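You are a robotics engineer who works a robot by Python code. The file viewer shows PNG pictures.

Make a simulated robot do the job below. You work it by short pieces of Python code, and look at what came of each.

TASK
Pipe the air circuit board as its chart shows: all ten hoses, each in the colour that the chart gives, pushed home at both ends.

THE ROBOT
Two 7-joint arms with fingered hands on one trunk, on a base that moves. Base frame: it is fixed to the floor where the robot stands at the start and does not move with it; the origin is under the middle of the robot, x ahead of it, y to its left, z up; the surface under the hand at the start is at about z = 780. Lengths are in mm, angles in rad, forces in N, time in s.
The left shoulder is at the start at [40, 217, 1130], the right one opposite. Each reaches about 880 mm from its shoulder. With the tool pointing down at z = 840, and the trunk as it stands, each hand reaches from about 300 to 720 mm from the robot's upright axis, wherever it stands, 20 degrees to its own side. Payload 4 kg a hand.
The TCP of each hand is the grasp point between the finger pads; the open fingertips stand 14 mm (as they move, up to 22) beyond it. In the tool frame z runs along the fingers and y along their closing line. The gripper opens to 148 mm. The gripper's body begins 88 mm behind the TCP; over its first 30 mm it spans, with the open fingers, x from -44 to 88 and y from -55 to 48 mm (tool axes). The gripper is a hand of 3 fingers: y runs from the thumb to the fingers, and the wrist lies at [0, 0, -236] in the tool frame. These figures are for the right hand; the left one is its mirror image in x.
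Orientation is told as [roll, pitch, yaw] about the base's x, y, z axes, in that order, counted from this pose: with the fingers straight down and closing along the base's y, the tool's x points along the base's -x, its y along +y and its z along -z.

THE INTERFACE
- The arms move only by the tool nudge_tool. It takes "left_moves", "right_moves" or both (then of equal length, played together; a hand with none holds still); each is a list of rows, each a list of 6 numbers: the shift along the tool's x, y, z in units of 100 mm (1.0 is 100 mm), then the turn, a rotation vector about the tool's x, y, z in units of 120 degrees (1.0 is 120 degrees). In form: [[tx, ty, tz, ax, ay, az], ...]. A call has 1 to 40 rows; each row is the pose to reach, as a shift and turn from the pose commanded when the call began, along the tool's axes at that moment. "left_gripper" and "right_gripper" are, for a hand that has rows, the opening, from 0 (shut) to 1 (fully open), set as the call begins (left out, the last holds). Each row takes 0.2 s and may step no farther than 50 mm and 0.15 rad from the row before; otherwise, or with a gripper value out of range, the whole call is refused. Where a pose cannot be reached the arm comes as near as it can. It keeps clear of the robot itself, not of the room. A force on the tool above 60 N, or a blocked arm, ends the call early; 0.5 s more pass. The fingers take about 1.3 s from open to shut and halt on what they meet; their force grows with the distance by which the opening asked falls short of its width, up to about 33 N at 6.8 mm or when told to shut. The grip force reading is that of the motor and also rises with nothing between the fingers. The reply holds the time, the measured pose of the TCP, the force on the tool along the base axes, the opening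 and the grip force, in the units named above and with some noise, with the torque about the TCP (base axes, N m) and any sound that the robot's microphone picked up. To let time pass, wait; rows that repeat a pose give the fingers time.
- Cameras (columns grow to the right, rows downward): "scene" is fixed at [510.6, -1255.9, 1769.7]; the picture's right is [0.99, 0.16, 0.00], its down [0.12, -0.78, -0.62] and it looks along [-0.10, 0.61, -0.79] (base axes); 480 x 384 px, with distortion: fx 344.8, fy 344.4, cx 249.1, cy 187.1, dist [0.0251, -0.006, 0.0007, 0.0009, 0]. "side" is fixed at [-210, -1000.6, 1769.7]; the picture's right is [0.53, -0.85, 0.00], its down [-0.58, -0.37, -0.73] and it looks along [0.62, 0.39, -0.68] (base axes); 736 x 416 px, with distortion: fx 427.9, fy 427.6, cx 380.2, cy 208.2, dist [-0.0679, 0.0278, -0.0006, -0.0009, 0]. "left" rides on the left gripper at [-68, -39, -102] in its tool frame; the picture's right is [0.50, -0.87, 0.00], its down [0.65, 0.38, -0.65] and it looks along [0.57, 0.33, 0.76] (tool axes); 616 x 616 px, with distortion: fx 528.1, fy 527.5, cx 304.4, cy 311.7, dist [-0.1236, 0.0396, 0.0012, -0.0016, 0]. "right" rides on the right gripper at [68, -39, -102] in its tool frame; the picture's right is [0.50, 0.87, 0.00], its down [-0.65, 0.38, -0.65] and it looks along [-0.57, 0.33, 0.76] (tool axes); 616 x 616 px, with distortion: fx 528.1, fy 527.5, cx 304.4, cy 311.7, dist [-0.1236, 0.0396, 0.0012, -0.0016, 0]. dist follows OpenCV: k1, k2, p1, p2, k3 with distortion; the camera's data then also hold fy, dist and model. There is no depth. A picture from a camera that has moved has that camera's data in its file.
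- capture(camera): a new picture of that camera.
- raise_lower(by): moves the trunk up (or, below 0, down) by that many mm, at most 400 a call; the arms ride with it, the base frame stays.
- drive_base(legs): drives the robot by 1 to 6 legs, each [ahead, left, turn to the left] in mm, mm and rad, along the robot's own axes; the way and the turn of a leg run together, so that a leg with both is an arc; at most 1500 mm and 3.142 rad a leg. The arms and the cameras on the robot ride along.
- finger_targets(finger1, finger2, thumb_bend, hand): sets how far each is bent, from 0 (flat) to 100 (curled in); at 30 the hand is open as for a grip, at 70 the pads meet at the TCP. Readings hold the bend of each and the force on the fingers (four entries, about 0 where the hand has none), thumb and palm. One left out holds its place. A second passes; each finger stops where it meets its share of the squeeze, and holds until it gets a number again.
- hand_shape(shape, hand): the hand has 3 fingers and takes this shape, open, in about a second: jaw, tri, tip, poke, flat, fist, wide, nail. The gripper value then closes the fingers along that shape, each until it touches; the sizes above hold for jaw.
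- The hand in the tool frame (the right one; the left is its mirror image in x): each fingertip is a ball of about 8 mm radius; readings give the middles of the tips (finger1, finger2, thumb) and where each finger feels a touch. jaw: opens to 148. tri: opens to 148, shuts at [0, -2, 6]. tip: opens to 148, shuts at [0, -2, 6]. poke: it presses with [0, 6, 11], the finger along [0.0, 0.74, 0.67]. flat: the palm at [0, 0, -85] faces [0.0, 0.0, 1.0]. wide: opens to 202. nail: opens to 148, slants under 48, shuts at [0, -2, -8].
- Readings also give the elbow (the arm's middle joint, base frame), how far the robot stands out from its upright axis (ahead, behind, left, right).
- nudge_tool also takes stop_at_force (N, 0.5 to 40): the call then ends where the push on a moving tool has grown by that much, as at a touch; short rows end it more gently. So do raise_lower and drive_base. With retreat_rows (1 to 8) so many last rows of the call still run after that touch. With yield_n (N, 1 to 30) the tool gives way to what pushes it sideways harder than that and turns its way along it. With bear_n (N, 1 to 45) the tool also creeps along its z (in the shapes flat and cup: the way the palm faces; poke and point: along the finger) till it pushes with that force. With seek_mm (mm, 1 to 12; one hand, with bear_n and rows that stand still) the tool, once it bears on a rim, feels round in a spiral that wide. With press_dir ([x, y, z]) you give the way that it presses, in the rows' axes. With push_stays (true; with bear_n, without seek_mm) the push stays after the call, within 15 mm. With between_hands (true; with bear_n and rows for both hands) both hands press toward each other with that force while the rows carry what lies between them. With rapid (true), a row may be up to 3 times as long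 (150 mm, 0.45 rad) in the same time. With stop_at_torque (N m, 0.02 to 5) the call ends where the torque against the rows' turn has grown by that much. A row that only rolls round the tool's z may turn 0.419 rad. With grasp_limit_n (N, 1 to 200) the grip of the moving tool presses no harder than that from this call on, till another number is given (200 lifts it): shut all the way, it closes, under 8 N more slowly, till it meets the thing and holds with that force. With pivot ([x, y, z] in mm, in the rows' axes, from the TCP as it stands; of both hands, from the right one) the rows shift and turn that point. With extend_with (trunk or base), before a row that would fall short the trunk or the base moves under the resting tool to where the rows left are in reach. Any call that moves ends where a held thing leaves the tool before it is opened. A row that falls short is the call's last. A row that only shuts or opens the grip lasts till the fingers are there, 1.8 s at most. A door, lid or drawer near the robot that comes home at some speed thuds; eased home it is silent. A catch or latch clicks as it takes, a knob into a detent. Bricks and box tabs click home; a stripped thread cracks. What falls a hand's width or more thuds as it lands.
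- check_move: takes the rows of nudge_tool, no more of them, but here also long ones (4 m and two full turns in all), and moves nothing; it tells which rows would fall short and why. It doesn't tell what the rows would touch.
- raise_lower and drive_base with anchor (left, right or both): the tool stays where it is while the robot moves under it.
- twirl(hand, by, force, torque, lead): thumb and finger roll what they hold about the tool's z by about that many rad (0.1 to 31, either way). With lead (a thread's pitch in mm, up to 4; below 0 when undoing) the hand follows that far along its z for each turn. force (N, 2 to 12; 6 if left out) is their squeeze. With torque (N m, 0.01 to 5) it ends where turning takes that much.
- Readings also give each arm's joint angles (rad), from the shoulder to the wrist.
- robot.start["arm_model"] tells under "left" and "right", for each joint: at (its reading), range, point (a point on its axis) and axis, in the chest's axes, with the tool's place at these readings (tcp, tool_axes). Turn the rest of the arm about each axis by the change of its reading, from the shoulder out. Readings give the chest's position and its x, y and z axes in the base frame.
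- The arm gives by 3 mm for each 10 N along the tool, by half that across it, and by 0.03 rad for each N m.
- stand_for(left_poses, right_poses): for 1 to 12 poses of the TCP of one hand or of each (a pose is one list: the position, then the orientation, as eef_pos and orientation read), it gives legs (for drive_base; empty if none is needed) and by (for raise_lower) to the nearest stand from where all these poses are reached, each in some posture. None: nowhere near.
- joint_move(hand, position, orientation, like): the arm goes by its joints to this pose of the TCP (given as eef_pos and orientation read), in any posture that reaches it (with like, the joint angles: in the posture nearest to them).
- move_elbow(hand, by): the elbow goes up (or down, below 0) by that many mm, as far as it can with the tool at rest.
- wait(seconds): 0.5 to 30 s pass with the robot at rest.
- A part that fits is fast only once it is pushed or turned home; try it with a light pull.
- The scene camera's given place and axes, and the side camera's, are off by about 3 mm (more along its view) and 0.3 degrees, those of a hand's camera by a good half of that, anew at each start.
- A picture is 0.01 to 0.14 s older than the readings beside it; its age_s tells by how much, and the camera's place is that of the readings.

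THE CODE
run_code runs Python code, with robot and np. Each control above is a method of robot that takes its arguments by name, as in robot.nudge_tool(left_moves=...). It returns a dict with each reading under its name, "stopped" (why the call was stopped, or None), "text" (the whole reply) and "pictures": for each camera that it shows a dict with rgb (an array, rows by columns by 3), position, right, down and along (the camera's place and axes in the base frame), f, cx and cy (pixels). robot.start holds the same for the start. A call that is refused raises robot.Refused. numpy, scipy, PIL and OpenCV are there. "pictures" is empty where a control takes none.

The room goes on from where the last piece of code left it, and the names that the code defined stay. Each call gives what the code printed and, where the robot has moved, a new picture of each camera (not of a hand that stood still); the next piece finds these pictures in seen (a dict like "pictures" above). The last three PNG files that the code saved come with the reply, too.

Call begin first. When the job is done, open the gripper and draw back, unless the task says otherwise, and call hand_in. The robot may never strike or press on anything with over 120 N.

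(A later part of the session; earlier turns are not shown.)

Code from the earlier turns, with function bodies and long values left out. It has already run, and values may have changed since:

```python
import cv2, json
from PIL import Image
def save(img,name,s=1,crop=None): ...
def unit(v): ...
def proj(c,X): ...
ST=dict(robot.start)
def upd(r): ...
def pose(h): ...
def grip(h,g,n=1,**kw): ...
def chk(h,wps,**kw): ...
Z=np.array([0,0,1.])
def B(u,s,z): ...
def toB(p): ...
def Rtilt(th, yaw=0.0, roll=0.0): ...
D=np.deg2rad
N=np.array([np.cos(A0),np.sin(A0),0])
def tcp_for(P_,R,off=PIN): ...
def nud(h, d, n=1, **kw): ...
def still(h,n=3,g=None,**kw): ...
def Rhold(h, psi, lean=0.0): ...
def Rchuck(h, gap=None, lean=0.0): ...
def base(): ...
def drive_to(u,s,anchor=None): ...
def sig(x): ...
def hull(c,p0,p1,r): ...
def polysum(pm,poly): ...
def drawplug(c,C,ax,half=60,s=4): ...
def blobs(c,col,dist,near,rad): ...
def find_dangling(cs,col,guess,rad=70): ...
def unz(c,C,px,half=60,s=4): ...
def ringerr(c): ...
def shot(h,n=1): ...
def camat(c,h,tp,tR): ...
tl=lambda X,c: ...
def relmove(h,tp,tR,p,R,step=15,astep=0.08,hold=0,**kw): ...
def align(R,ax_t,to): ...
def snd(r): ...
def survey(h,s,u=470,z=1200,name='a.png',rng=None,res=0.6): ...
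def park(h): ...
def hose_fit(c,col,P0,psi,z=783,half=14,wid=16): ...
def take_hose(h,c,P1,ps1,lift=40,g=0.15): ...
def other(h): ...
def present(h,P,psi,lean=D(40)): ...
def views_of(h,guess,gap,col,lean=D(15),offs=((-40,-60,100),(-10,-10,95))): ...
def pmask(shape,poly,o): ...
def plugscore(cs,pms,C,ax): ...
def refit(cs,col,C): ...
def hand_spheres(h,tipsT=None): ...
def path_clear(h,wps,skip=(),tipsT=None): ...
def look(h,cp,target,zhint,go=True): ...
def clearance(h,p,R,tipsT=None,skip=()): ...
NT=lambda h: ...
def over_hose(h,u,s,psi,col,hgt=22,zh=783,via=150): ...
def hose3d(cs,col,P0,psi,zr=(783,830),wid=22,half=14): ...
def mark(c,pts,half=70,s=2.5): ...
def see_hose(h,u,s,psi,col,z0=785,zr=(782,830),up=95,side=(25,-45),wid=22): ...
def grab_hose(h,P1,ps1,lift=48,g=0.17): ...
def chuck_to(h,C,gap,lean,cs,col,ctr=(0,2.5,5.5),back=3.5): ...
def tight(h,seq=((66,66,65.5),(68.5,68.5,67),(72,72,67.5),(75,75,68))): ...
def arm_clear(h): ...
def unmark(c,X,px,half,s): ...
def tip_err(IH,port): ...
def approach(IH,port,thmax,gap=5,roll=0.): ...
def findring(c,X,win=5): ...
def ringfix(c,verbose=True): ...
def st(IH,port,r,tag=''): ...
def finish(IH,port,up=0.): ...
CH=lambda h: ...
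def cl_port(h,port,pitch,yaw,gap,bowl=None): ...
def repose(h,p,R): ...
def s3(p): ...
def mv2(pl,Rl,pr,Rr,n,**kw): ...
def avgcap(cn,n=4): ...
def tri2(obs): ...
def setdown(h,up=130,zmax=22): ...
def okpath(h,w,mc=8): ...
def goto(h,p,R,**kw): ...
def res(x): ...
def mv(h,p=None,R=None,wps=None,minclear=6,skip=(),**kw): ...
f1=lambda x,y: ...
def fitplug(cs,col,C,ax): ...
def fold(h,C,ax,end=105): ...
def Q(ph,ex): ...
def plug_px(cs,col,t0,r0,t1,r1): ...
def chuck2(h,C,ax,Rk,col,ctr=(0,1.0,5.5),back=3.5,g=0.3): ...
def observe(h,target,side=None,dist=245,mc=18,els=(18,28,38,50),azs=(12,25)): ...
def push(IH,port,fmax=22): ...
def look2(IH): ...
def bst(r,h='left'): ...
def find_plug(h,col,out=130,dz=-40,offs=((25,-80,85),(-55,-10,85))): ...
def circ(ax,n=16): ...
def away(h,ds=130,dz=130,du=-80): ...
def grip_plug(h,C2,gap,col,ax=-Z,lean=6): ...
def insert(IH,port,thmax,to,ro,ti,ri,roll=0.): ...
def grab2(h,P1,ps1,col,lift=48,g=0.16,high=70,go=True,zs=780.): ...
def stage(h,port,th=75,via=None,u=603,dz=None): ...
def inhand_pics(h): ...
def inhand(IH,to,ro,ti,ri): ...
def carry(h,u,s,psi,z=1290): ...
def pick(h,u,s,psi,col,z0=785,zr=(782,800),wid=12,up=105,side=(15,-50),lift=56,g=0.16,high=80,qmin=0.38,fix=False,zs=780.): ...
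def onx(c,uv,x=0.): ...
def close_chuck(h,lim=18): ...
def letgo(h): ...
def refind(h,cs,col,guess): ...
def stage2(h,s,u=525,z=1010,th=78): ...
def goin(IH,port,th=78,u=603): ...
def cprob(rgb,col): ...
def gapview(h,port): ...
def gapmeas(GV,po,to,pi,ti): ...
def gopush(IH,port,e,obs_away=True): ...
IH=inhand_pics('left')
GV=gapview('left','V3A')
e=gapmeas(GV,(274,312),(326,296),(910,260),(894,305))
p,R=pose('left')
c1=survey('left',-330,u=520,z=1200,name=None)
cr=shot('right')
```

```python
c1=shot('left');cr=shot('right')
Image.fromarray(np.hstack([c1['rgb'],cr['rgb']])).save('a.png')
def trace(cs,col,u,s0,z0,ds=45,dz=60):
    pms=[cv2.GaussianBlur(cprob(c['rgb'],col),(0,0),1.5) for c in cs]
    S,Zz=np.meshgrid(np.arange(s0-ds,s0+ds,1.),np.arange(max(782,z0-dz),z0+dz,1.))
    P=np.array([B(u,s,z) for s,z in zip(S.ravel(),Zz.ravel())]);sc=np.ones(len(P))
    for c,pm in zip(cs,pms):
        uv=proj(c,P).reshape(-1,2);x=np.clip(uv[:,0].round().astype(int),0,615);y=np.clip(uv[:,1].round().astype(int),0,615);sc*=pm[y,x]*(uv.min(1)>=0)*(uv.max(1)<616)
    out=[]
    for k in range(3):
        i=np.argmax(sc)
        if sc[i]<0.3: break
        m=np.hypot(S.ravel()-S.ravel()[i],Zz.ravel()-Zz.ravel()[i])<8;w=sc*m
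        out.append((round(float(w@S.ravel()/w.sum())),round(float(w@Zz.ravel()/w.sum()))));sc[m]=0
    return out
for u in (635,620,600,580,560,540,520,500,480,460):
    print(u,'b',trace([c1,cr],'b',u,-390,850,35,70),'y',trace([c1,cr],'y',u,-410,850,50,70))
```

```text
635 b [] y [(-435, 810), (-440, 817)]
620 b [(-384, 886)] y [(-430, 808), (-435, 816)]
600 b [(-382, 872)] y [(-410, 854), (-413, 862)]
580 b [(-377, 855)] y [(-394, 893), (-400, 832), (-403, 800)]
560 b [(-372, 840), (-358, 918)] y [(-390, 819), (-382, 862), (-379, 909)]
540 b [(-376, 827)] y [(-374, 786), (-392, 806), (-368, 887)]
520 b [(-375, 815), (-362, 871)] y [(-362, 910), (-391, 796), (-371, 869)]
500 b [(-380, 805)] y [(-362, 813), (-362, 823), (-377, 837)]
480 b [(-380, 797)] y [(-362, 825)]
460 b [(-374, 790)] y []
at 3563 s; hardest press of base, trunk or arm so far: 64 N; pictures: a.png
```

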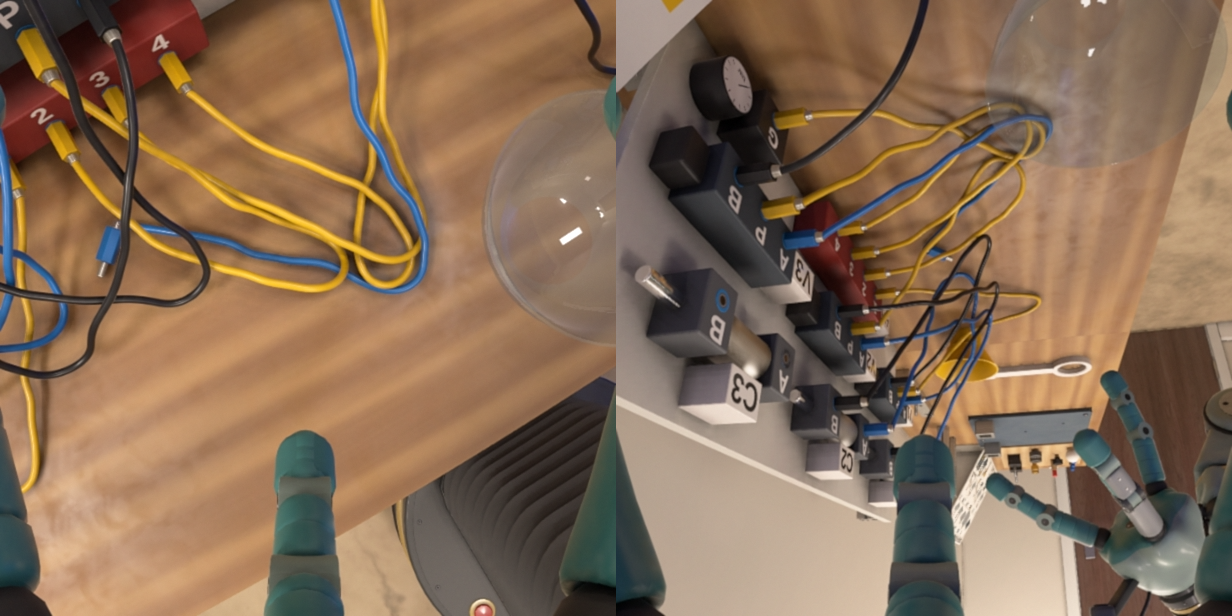

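```python
h='left';Pc=B(595,-379.5,868);Rc_=Rhold(h,D(-10),D(35))
tg=tcp_for(Pc,Rc_,np.array([0,-2.5,-15.]))
goto(h,tg-150*Rc_[:,2],Rc_)
upd(robot.hand_shape(shape='nail',hand=h));grip(h,0.17,6)
print(clearance(h,tg,Rc_))
mv(h,tg-60*Rc_[:,2],Rc_,step=15)
mv(h,tg-28*Rc_[:,2],Rc_,step=8,hold=2)
cl=shot(h);cr=shot('right')
Image.fromarray(np.hstack([mark(cl,[Pc],150,2),mark(cr,[Pc],100,3)])).save('a.png')
print(ST['left_fingertips'])
```

```text
('plugs', 29.5)
[[-17.0, 10.6, -7.6], [18.3, 10.2, -8.4], [0.0, -20.9, -7.6]]
at 3577 s; hardest press of base, trunk or arm so far: 64 N; pictures: scene, left, side, a.png
```

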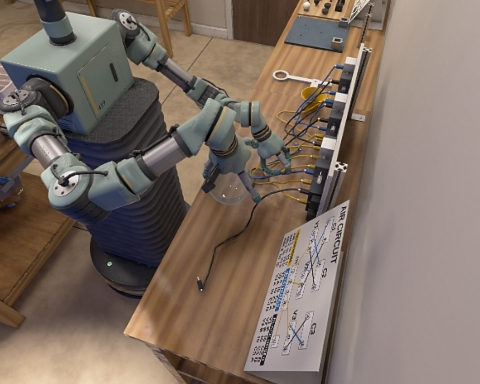

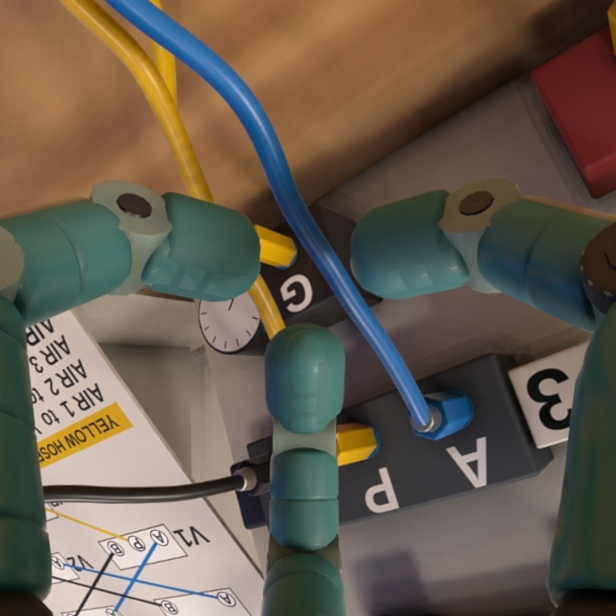

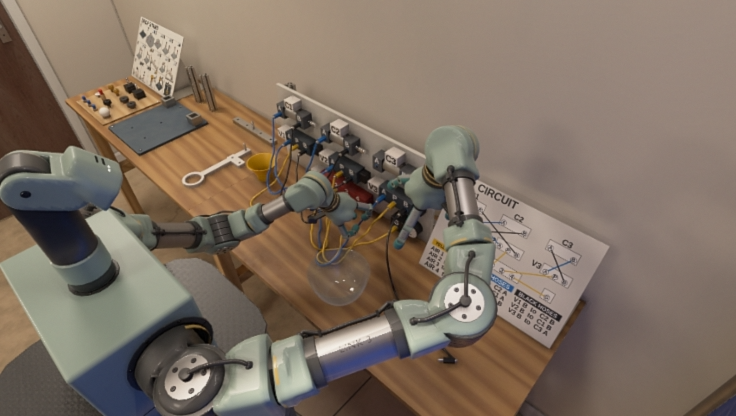

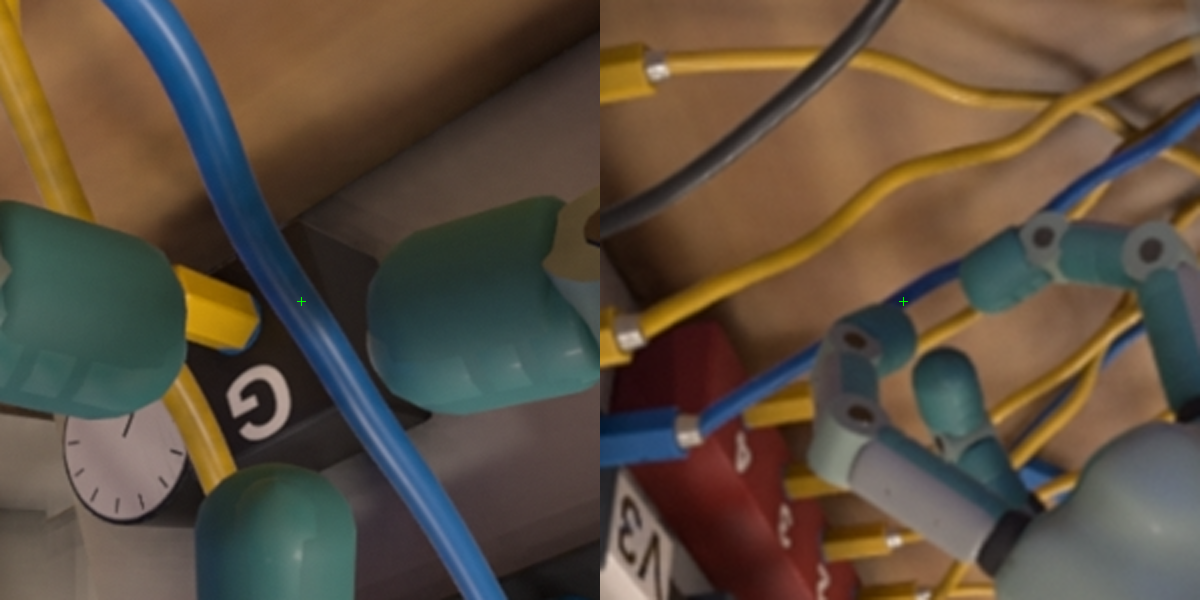

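```python
r=nud(h,28*Rc_[:,2],7,stop_at_force=4);print(r['stopped'])
r=still(h,8,g=0,grasp_limit_n=3);print(ST['left_bend'],ST['left_gripper_width'],ST['left_finger forces'])
```

```text
None
[73.0, 74.0, 64.0] 0.2 [0.0, 0.0, 0.1, 0.0, 0.1, 0.0]
at 3582 s; hardest press of base, trunk or arm so far: 64 N; pictures: scene, left, side
```

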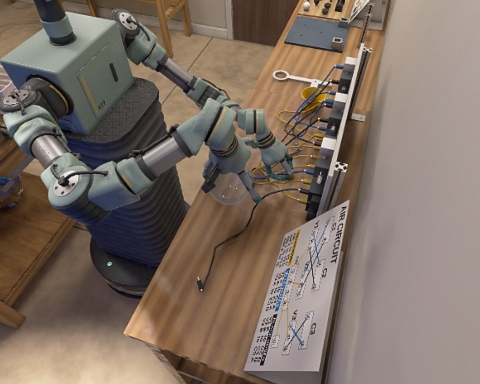

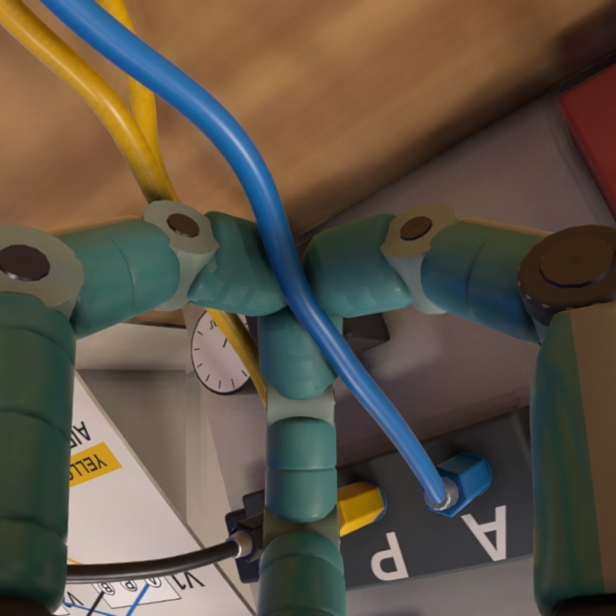

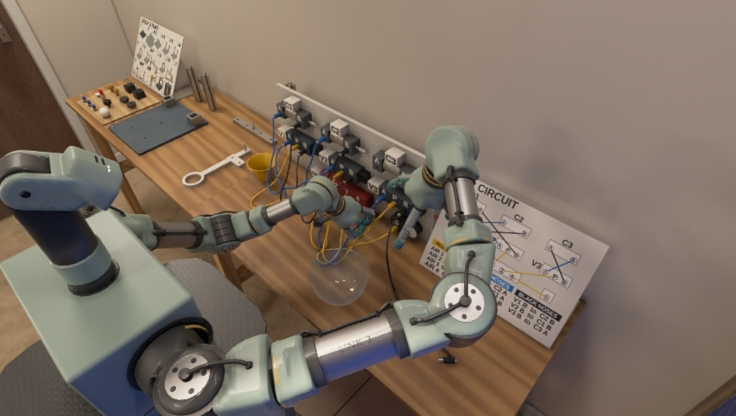

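```python
def slide(h,u,s,z,psi,lean,f=4):
    r=mv(h,B(u,s,z),Rhold(h,D(psi),D(lean)),step=6,astep=0.04,stop_at_force=f)
    print(toB(pose(h)[0]).round(),r['stopped'],toB(ST[h+'_ft_force']).round(1));return not r['stopped']
slide(h,530,-368,865,-10,20) and slide(h,450,-335,855,-18,10)
cr=shot('right');save(cr['rgb'],'a.png')
```

```text
MV left stopped: stopped in row 3 (left hand): the force on the tool changed by as much as was asked; the commanded pose now lies on the row's line, as far along as the tool got err 67.1 0.236 at [ 523.8 -475.2  858.4]
[ 595. -382.  858.] stopped in row 3 (left hand): the force on the tool changed by as much as was asked; the commanded pose now lies on the row's line, as far along as the tool got [ 2.4 -0.5  1.2]
at 3583 s; hardest press of base, trunk or arm so far: 64 N; pictures: scene, left, side, a.png
```

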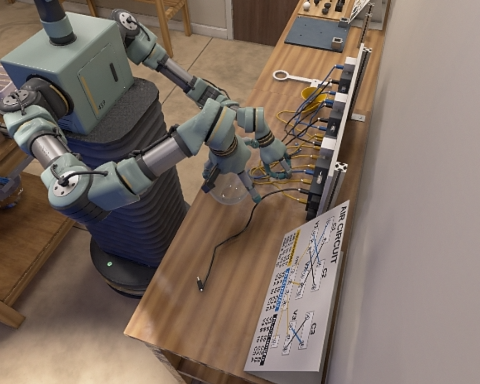

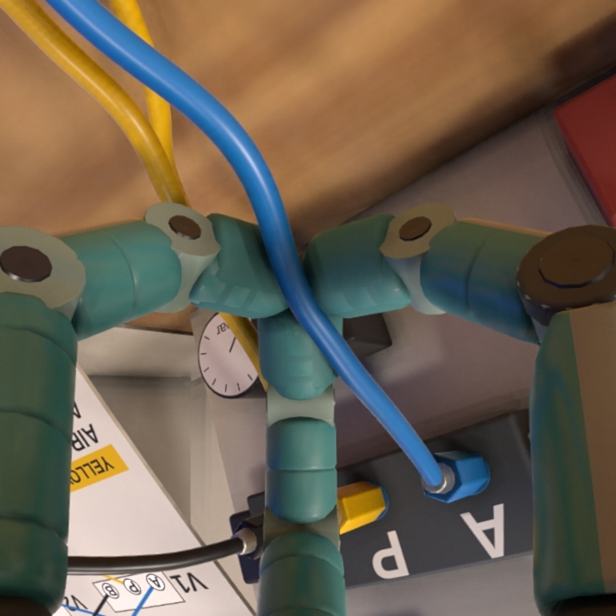

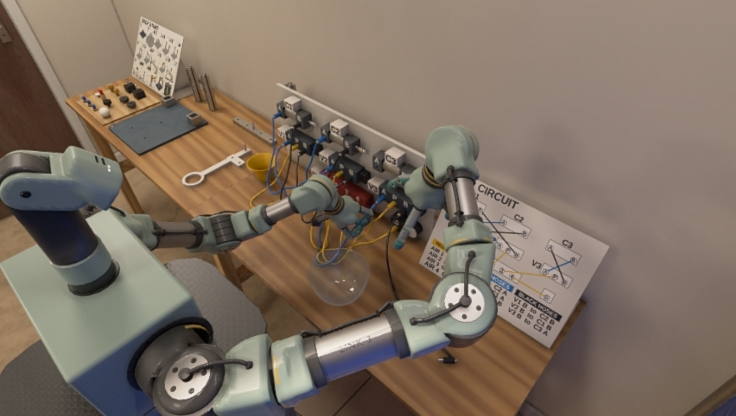

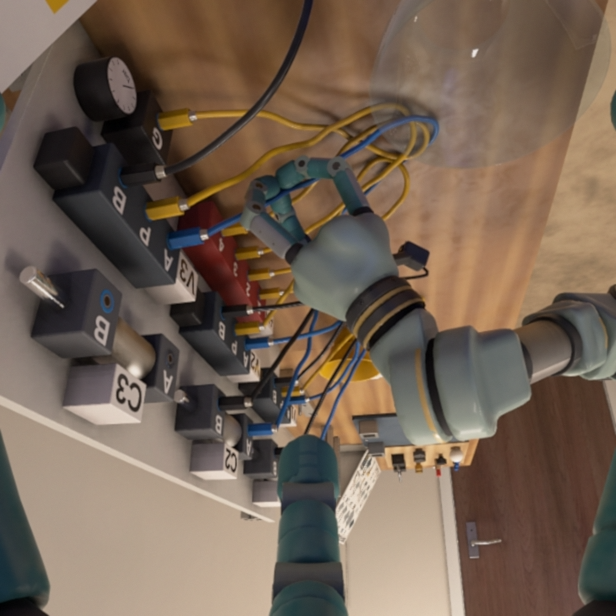

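```python
nud(h,4*N,1)
grip(h,0.05,4);print(ST['left_gripper_width'],ST['left_fingertips'],toB(ST['left_ft_force']))
slide(h,560,-375,865,-10,28,f=3)
cr=shot('right');save(cr['rgb'],'a.png')
```

```text
7.8 [[-9.5, 5.9, -8.7], [10.4, 6.6, -8.0], [-0.1, -12.5, -7.3]] [-0.083  0.493 -0.5  ]
[ 562. -375.  866.] None [ 0.2 -0.6  0.5]
at 3587 s; hardest press of base, trunk or arm so far: 64 N; pictures: scene, left, side, a.png
```

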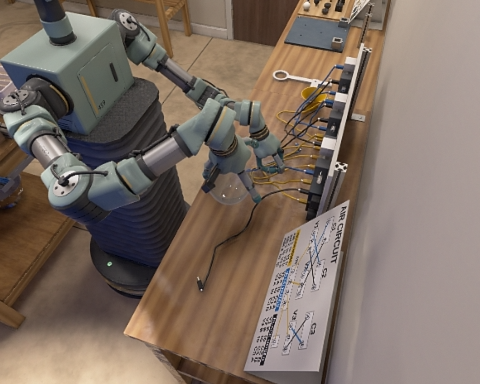

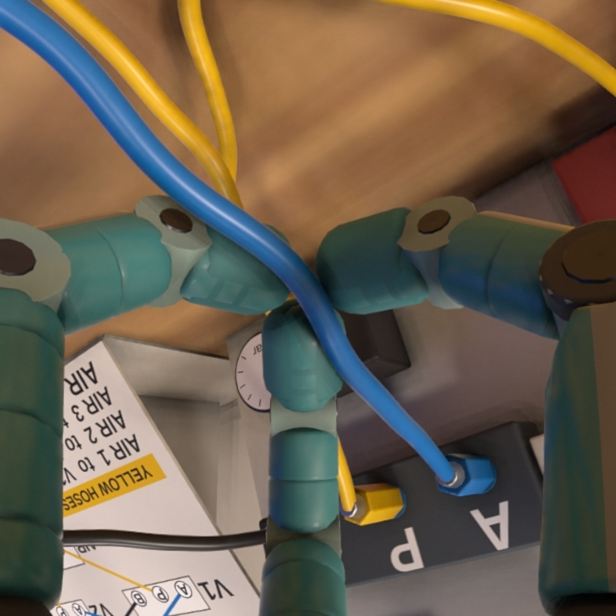

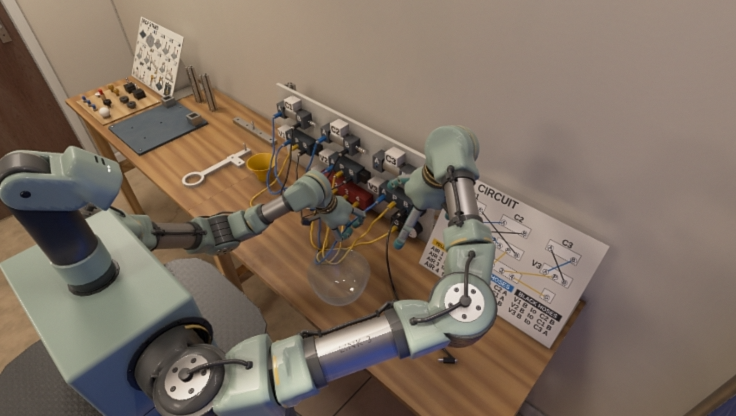

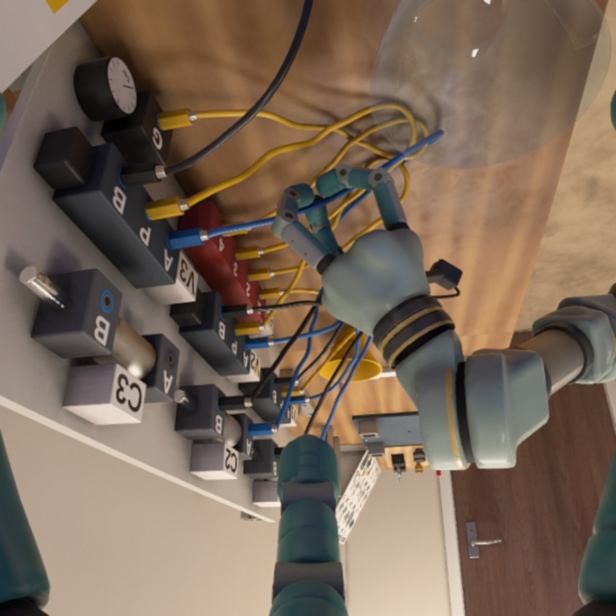

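```python
slide(h,490,-352,858,-15,15,f=3) and slide(h,425,-315,845,-22,5,f=3)
cr=shot('right');save(cr['rgb'],'a.png')
```

```text
[ 489. -351.  859.] None [1.2 0.1 0.1]
[ 425. -315.  844.] None [ 2.6 -0.3  0.2]
at 3594 s; hardest press of base, trunk or arm so far: 64 N; pictures: scene, left, side, a.png
```

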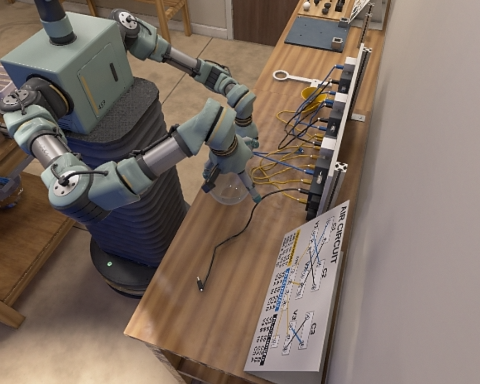

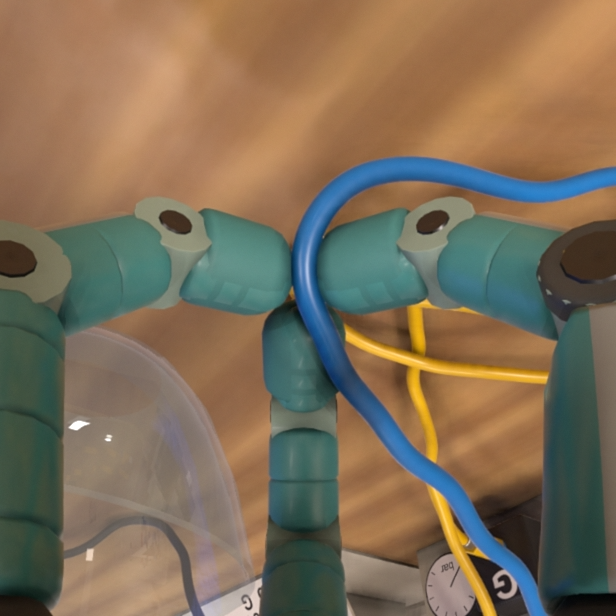

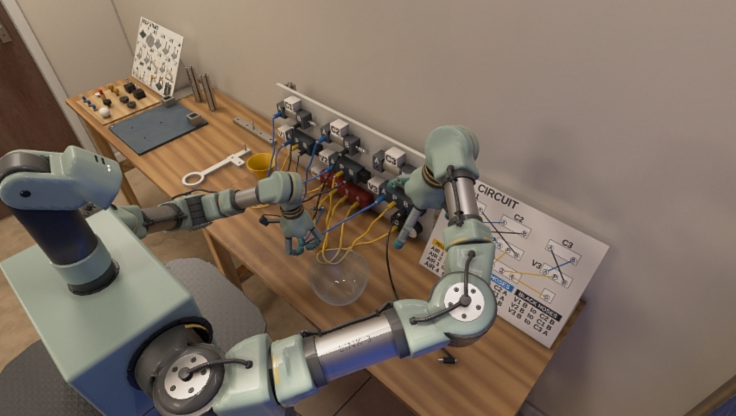

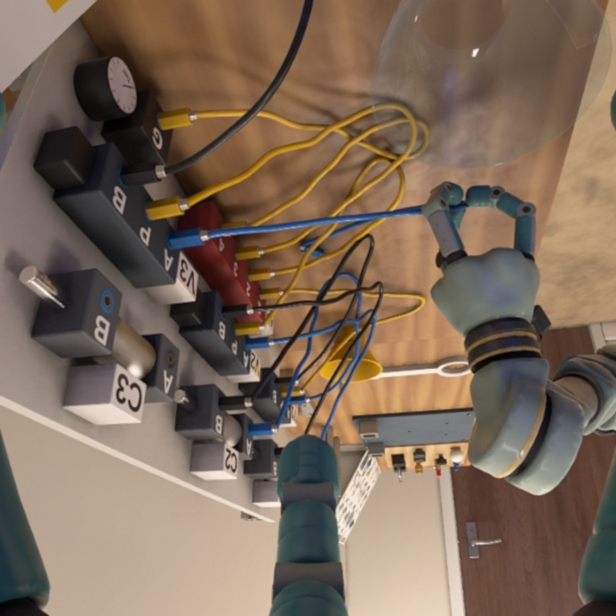

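```python
nud(h,6*N,1)
slide(h,425,-312,930,-22,0,f=4) and slide(h,425,-295,1010,-25,0,f=4)
cr=shot('right');save(cr['rgb'],'a.png')
```

```text
[ 424. -313.  931.] None [-0.3  0.  -0.3]
MV left stopped: stopped in row 8 (left hand): the force on the tool changed by as much as was asked; the commanded pose now lies on the row's line, as far along as the tool got err 46.3 0.034 at [ 370.2 -371.1  964.7]
[ 427. -305.  965.] stopped in row 8 (left hand): the force on the tool changed by as much as was asked; the commanded pose now lies on the row's line, as far along as the tool got [ 4.3 -2.1 -1.6]
at 3601 s; hardest press of base, trunk or arm so far: 64 N; pictures: scene, left, side, a.png
```

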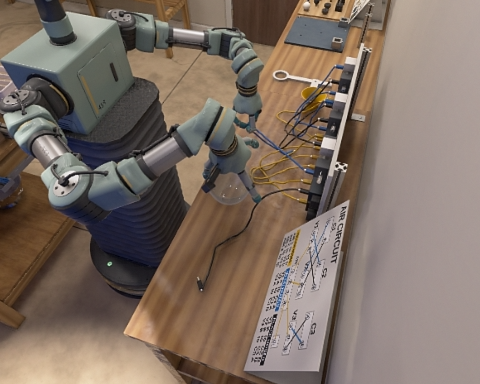

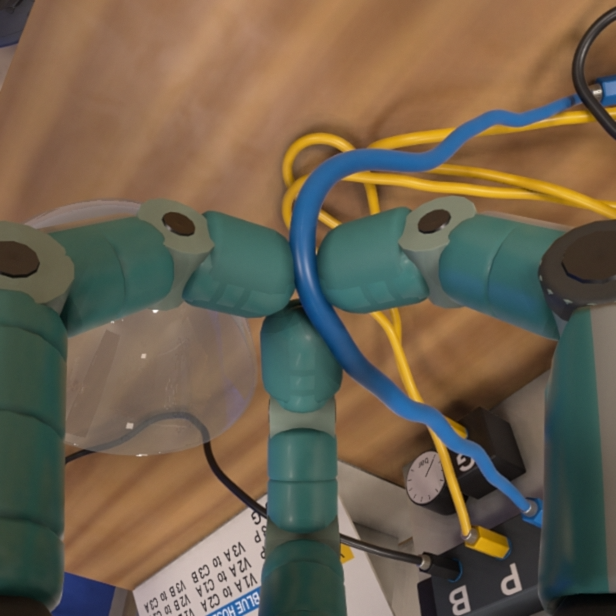

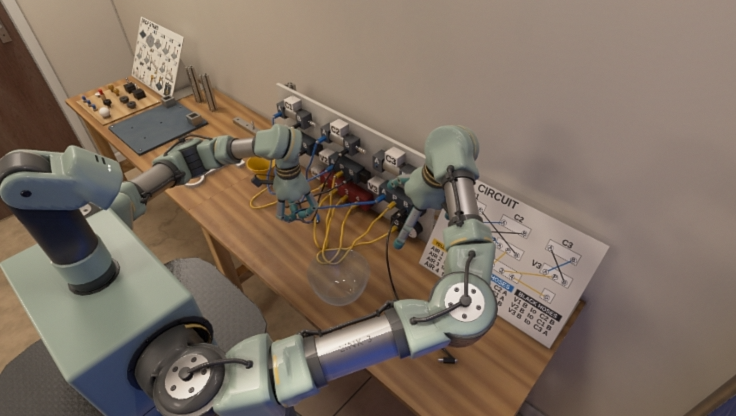

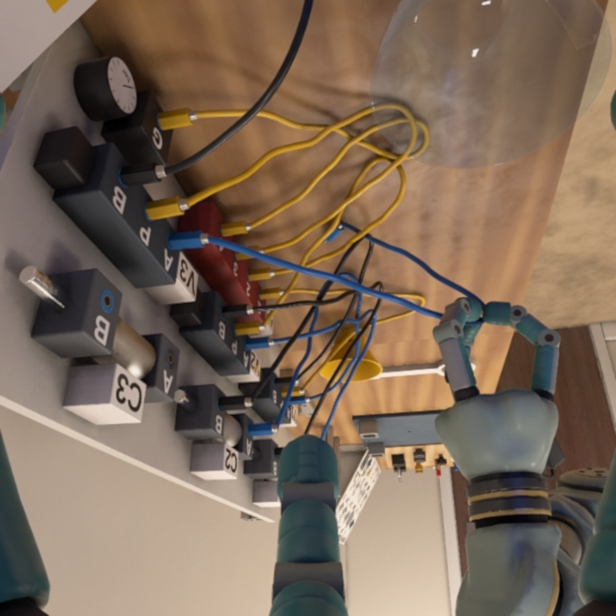

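```python
Fp=B(650,-392,915)
p,R=pose(h);nud(h,10*unit(Fp-p),2);print(toB(ST['left_ft_force']).round(1))
slide(h,450,-315,1015,-22,0,f=4) and slide(h,490,-335,1075,-20,0,f=4)
upd(robot.wait(seconds=1))
cr=shot('right');save(cr['rgb'],'a.png')
```

```text
[ 0.3 -0.1  1. ]
[ 450. -316. 1016.] None [-0.1 -0.  -0.8]
[ 491. -335. 1072.] None [ 0.5  0.4 -1.8]
at 3610 s; hardest press of base, trunk or arm so far: 64 N; pictures: scene, left, side, a.png
```

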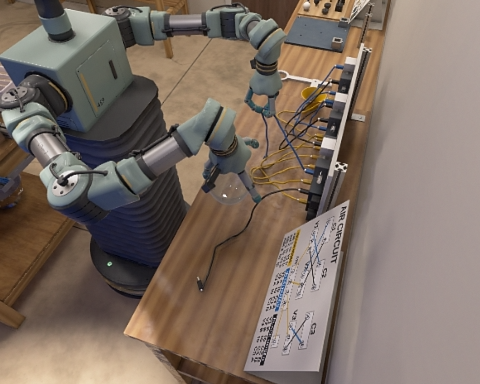

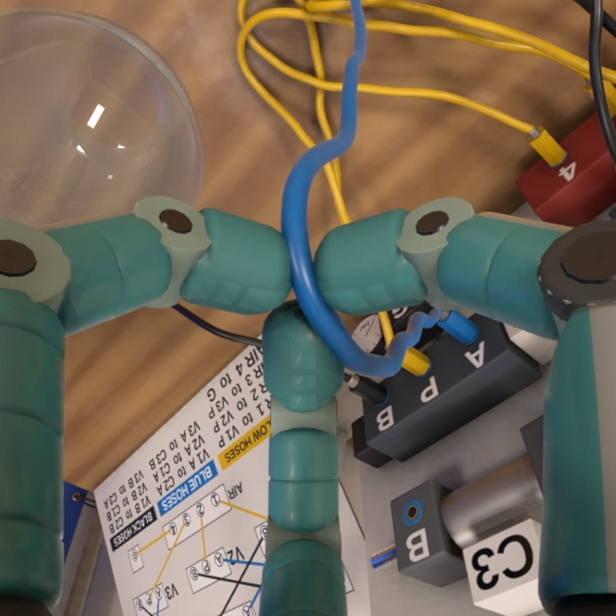

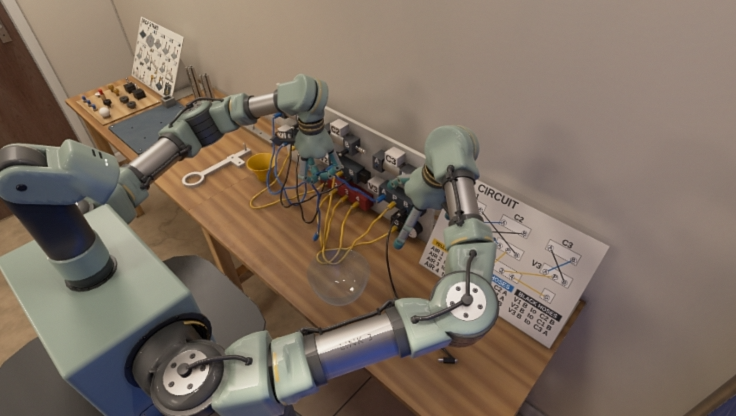

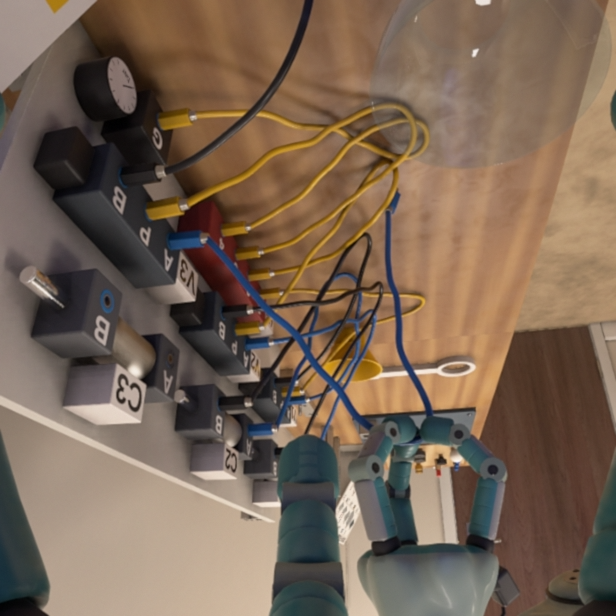

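```python
p,R=pose(h);nud(h,6*unit(Fp-p),2)
grip(h,0.06,3);print(ST['left_gripper_width'],ST['left_fingertips'])
slide(h,445,-265,1060,-32,0,f=3.5)
print(np.linalg.norm(pose(h)[0]-Fp))
cr=shot('right');save(cr['rgb'],'a.png')
```

```text
10.0 [[-12.1, 5.8, -8.5], [10.7, 6.0, -8.6], [0.2, -11.3, -9.0]]
MV left stopped: stopped in row 8 (left hand): the force on the tool changed by as much as was asked; the commanded pose now lies on the row's line, as far along as the tool got err 52.2 0.119 at [ 416.8 -382.2 1065.6]
[ 474. -308. 1066.] stopped in row 8 (left hand): the force on the tool changed by as much as was asked; the commanded pose now lies on the row's line, as far along as the tool got [ 1.8 -0.7 -1.4]
246.18129984787268
at 3614 s; hardest press of base, trunk or arm so far: 64 N; pictures: scene, left, side, a.png
```

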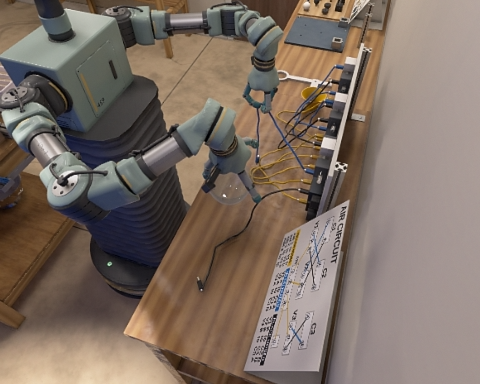

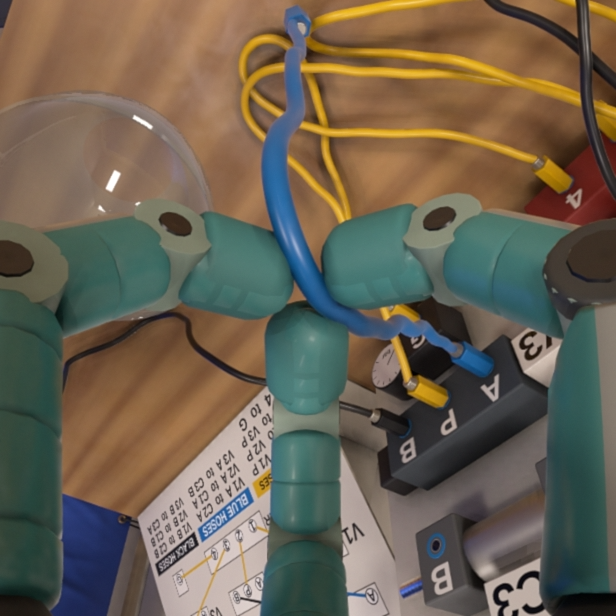

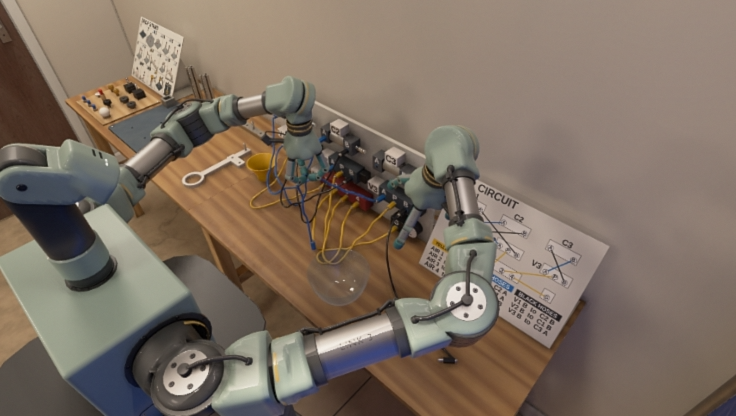

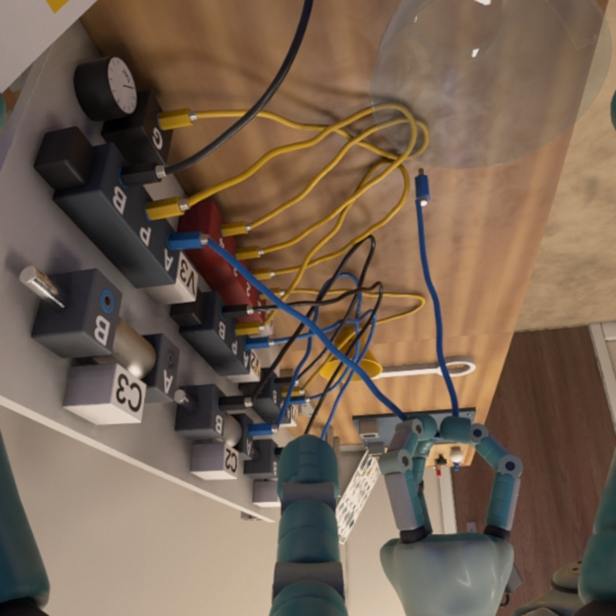

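```python
p,R=pose(h);nud(h,10*unit(Fp-p),2)
still(h,4,g=0,grasp_limit_n=5)
for psi in (-50,-65,-80):
    for ln in (-20,-35):
        w=[(B(492,-292,1045),Rhold(h,D(psi),D(ln)))]
        print(psi,ln,chk(h,w).split('\n')[0][:90],path_clear(h,w),round(np.linalg.norm(w[0][0]-Fp)))
```

```text
-50 -20 every row is in reach ('plugs', 116.1) 228
-50 -35 left hand would fall short: row 6 (row 6: joint 5 at its end (1 is at the shoulder); short ('plugs', 110.0) 228
-65 -20 every row is in reach ('plugs', 115.0) 228
-65 -35 every row is in reach ('hand', 104.0) 228
-80 -20 every row is in reach ('plugs', 119.1) 228
-80 -35 every row is in reach ('hand', 93.6) 228
at 3619 s; hardest press of base, trunk or arm so far: 64 N; pictures: scene, left, side
```

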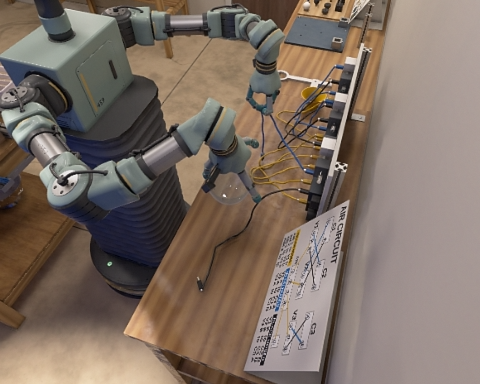

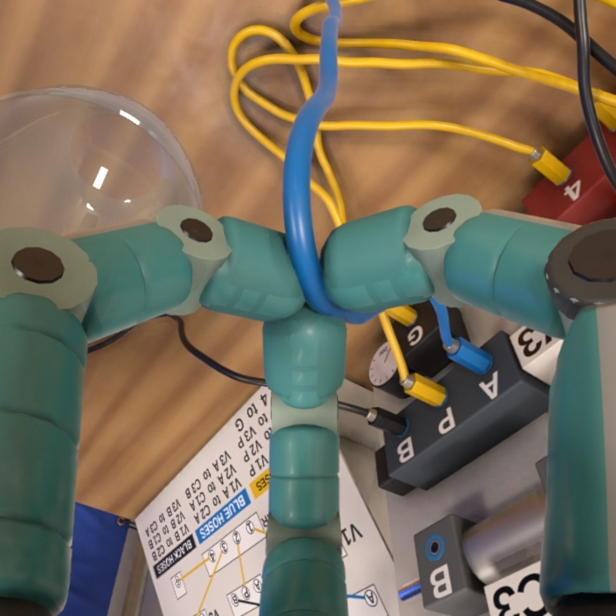

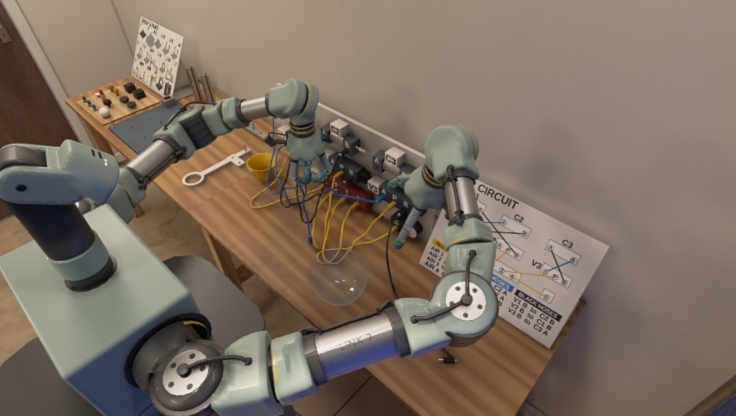

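```python
slide(h,500,-312,1045,-60,-33,f=4)
upd(robot.wait(seconds=1))
cr=shot('right');save(cr['rgb'],'a.png')
```

```text
[ 501. -312. 1046.] None [-0.5 -0.3  0.4]
at 3626 s; hardest press of base, trunk or arm so far: 64 N; pictures: scene, left, side, a.png
```

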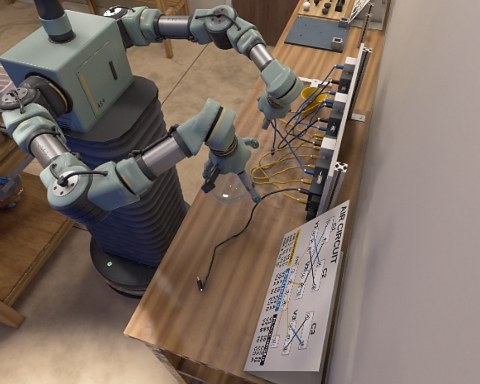

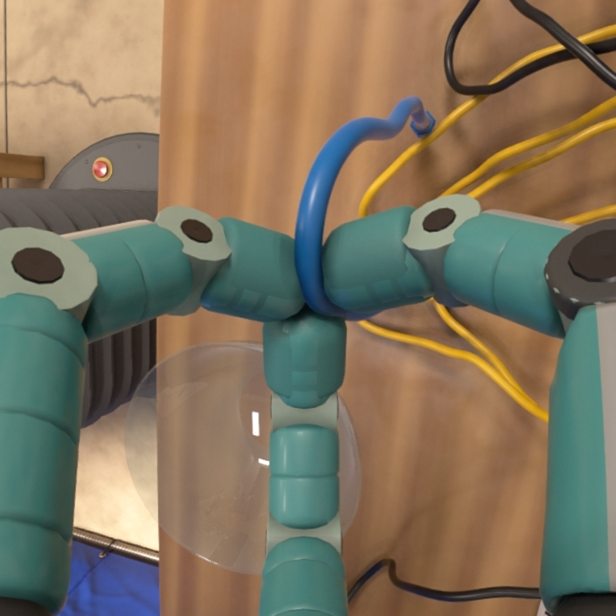

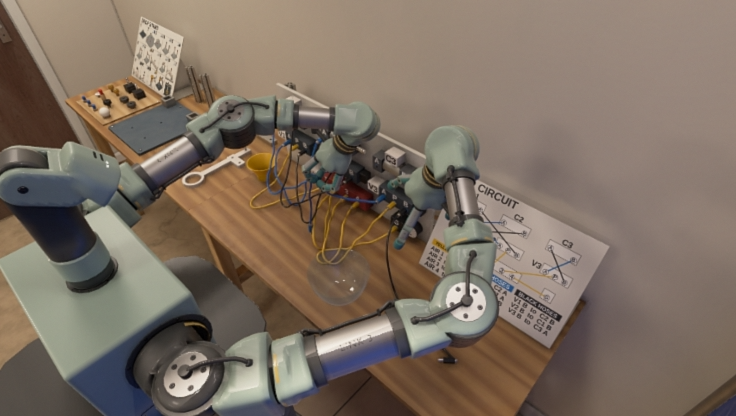

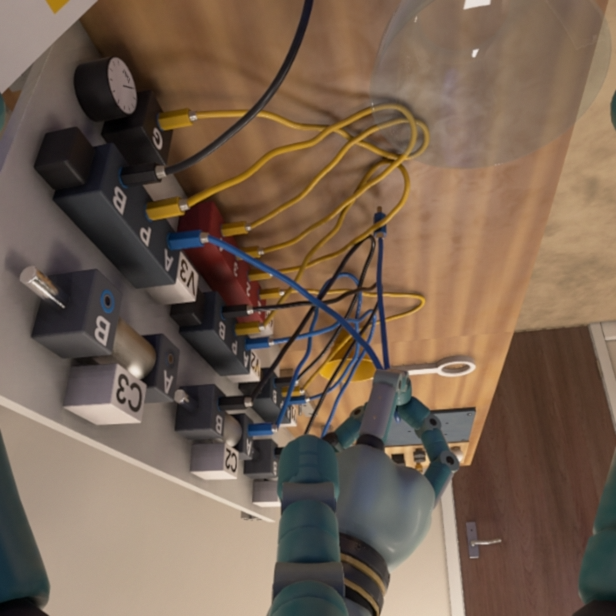

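```python
away('right',ds=60,dz=20,du=-20)
slide(h,468,-330,1045,-35,-20,f=4)
upd(robot.wait(seconds=1.5))
cr=shot('right');cl=shot('left');save(cr['rgb'],'a.png');print(np.linalg.norm(pose(h)[0]-Fp))
```

```text
[ 466. -332. 1044.] None [ 0.6 -0.2  0.5]
231.62090066036535
at 3632 s; hardest press of base, trunk or arm so far: 64 N; pictures: scene, right, left, side, a.png
```

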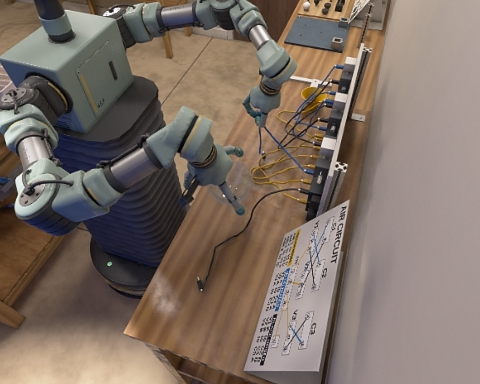

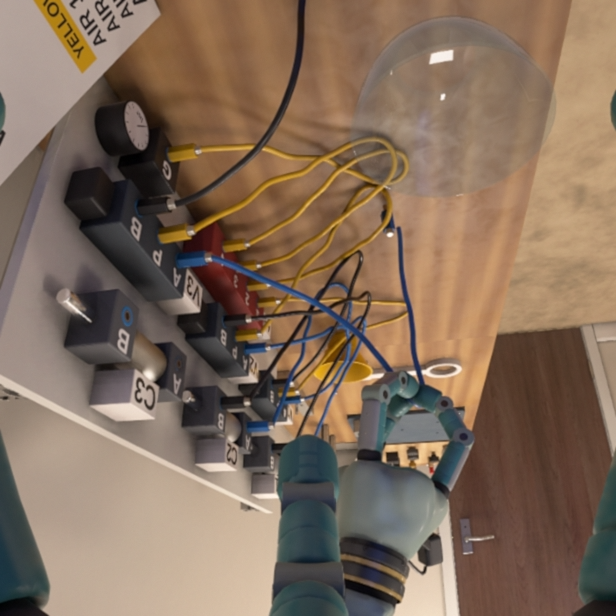

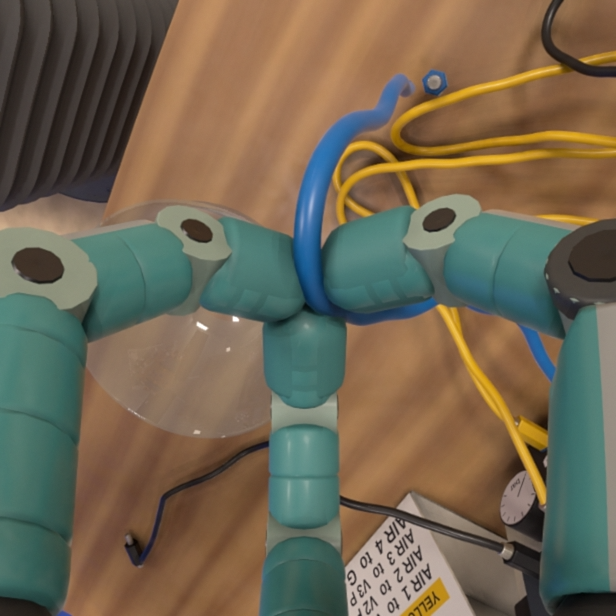

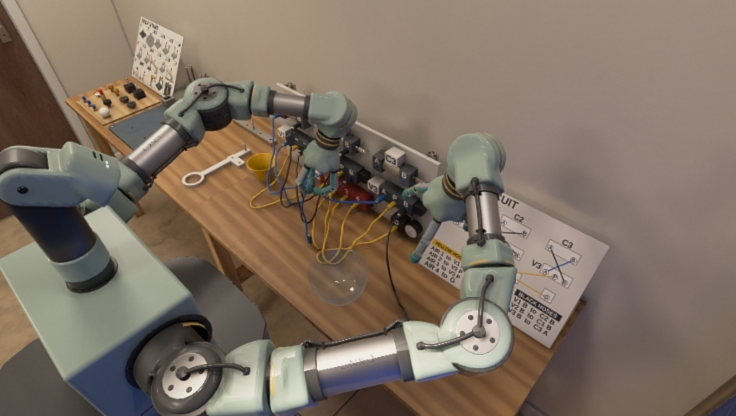

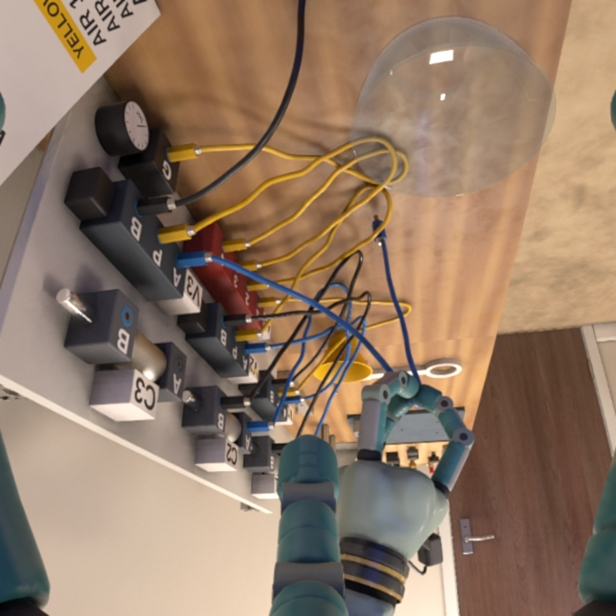

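```python
upd(robot.wait(seconds=12))
ims=[]
for k in range(4):
    cl=shot('left');cr=shot('right')
    ims.append(np.vstack([cv2.resize(cl['rgb'][20:170,340:490],None,fx=2,fy=2,interpolation=cv2.INTER_CUBIC),cv2.resize(cr['rgb'][160:310,320:470],None,fx=2,fy=2,interpolation=cv2.INTER_CUBIC)]))
Image.fromarray(np.hstack(ims)).save('a.png')
```

```text
at 3647 s; hardest press of base, trunk or arm so far: 64 N; pictures: scene, side, a.png
```

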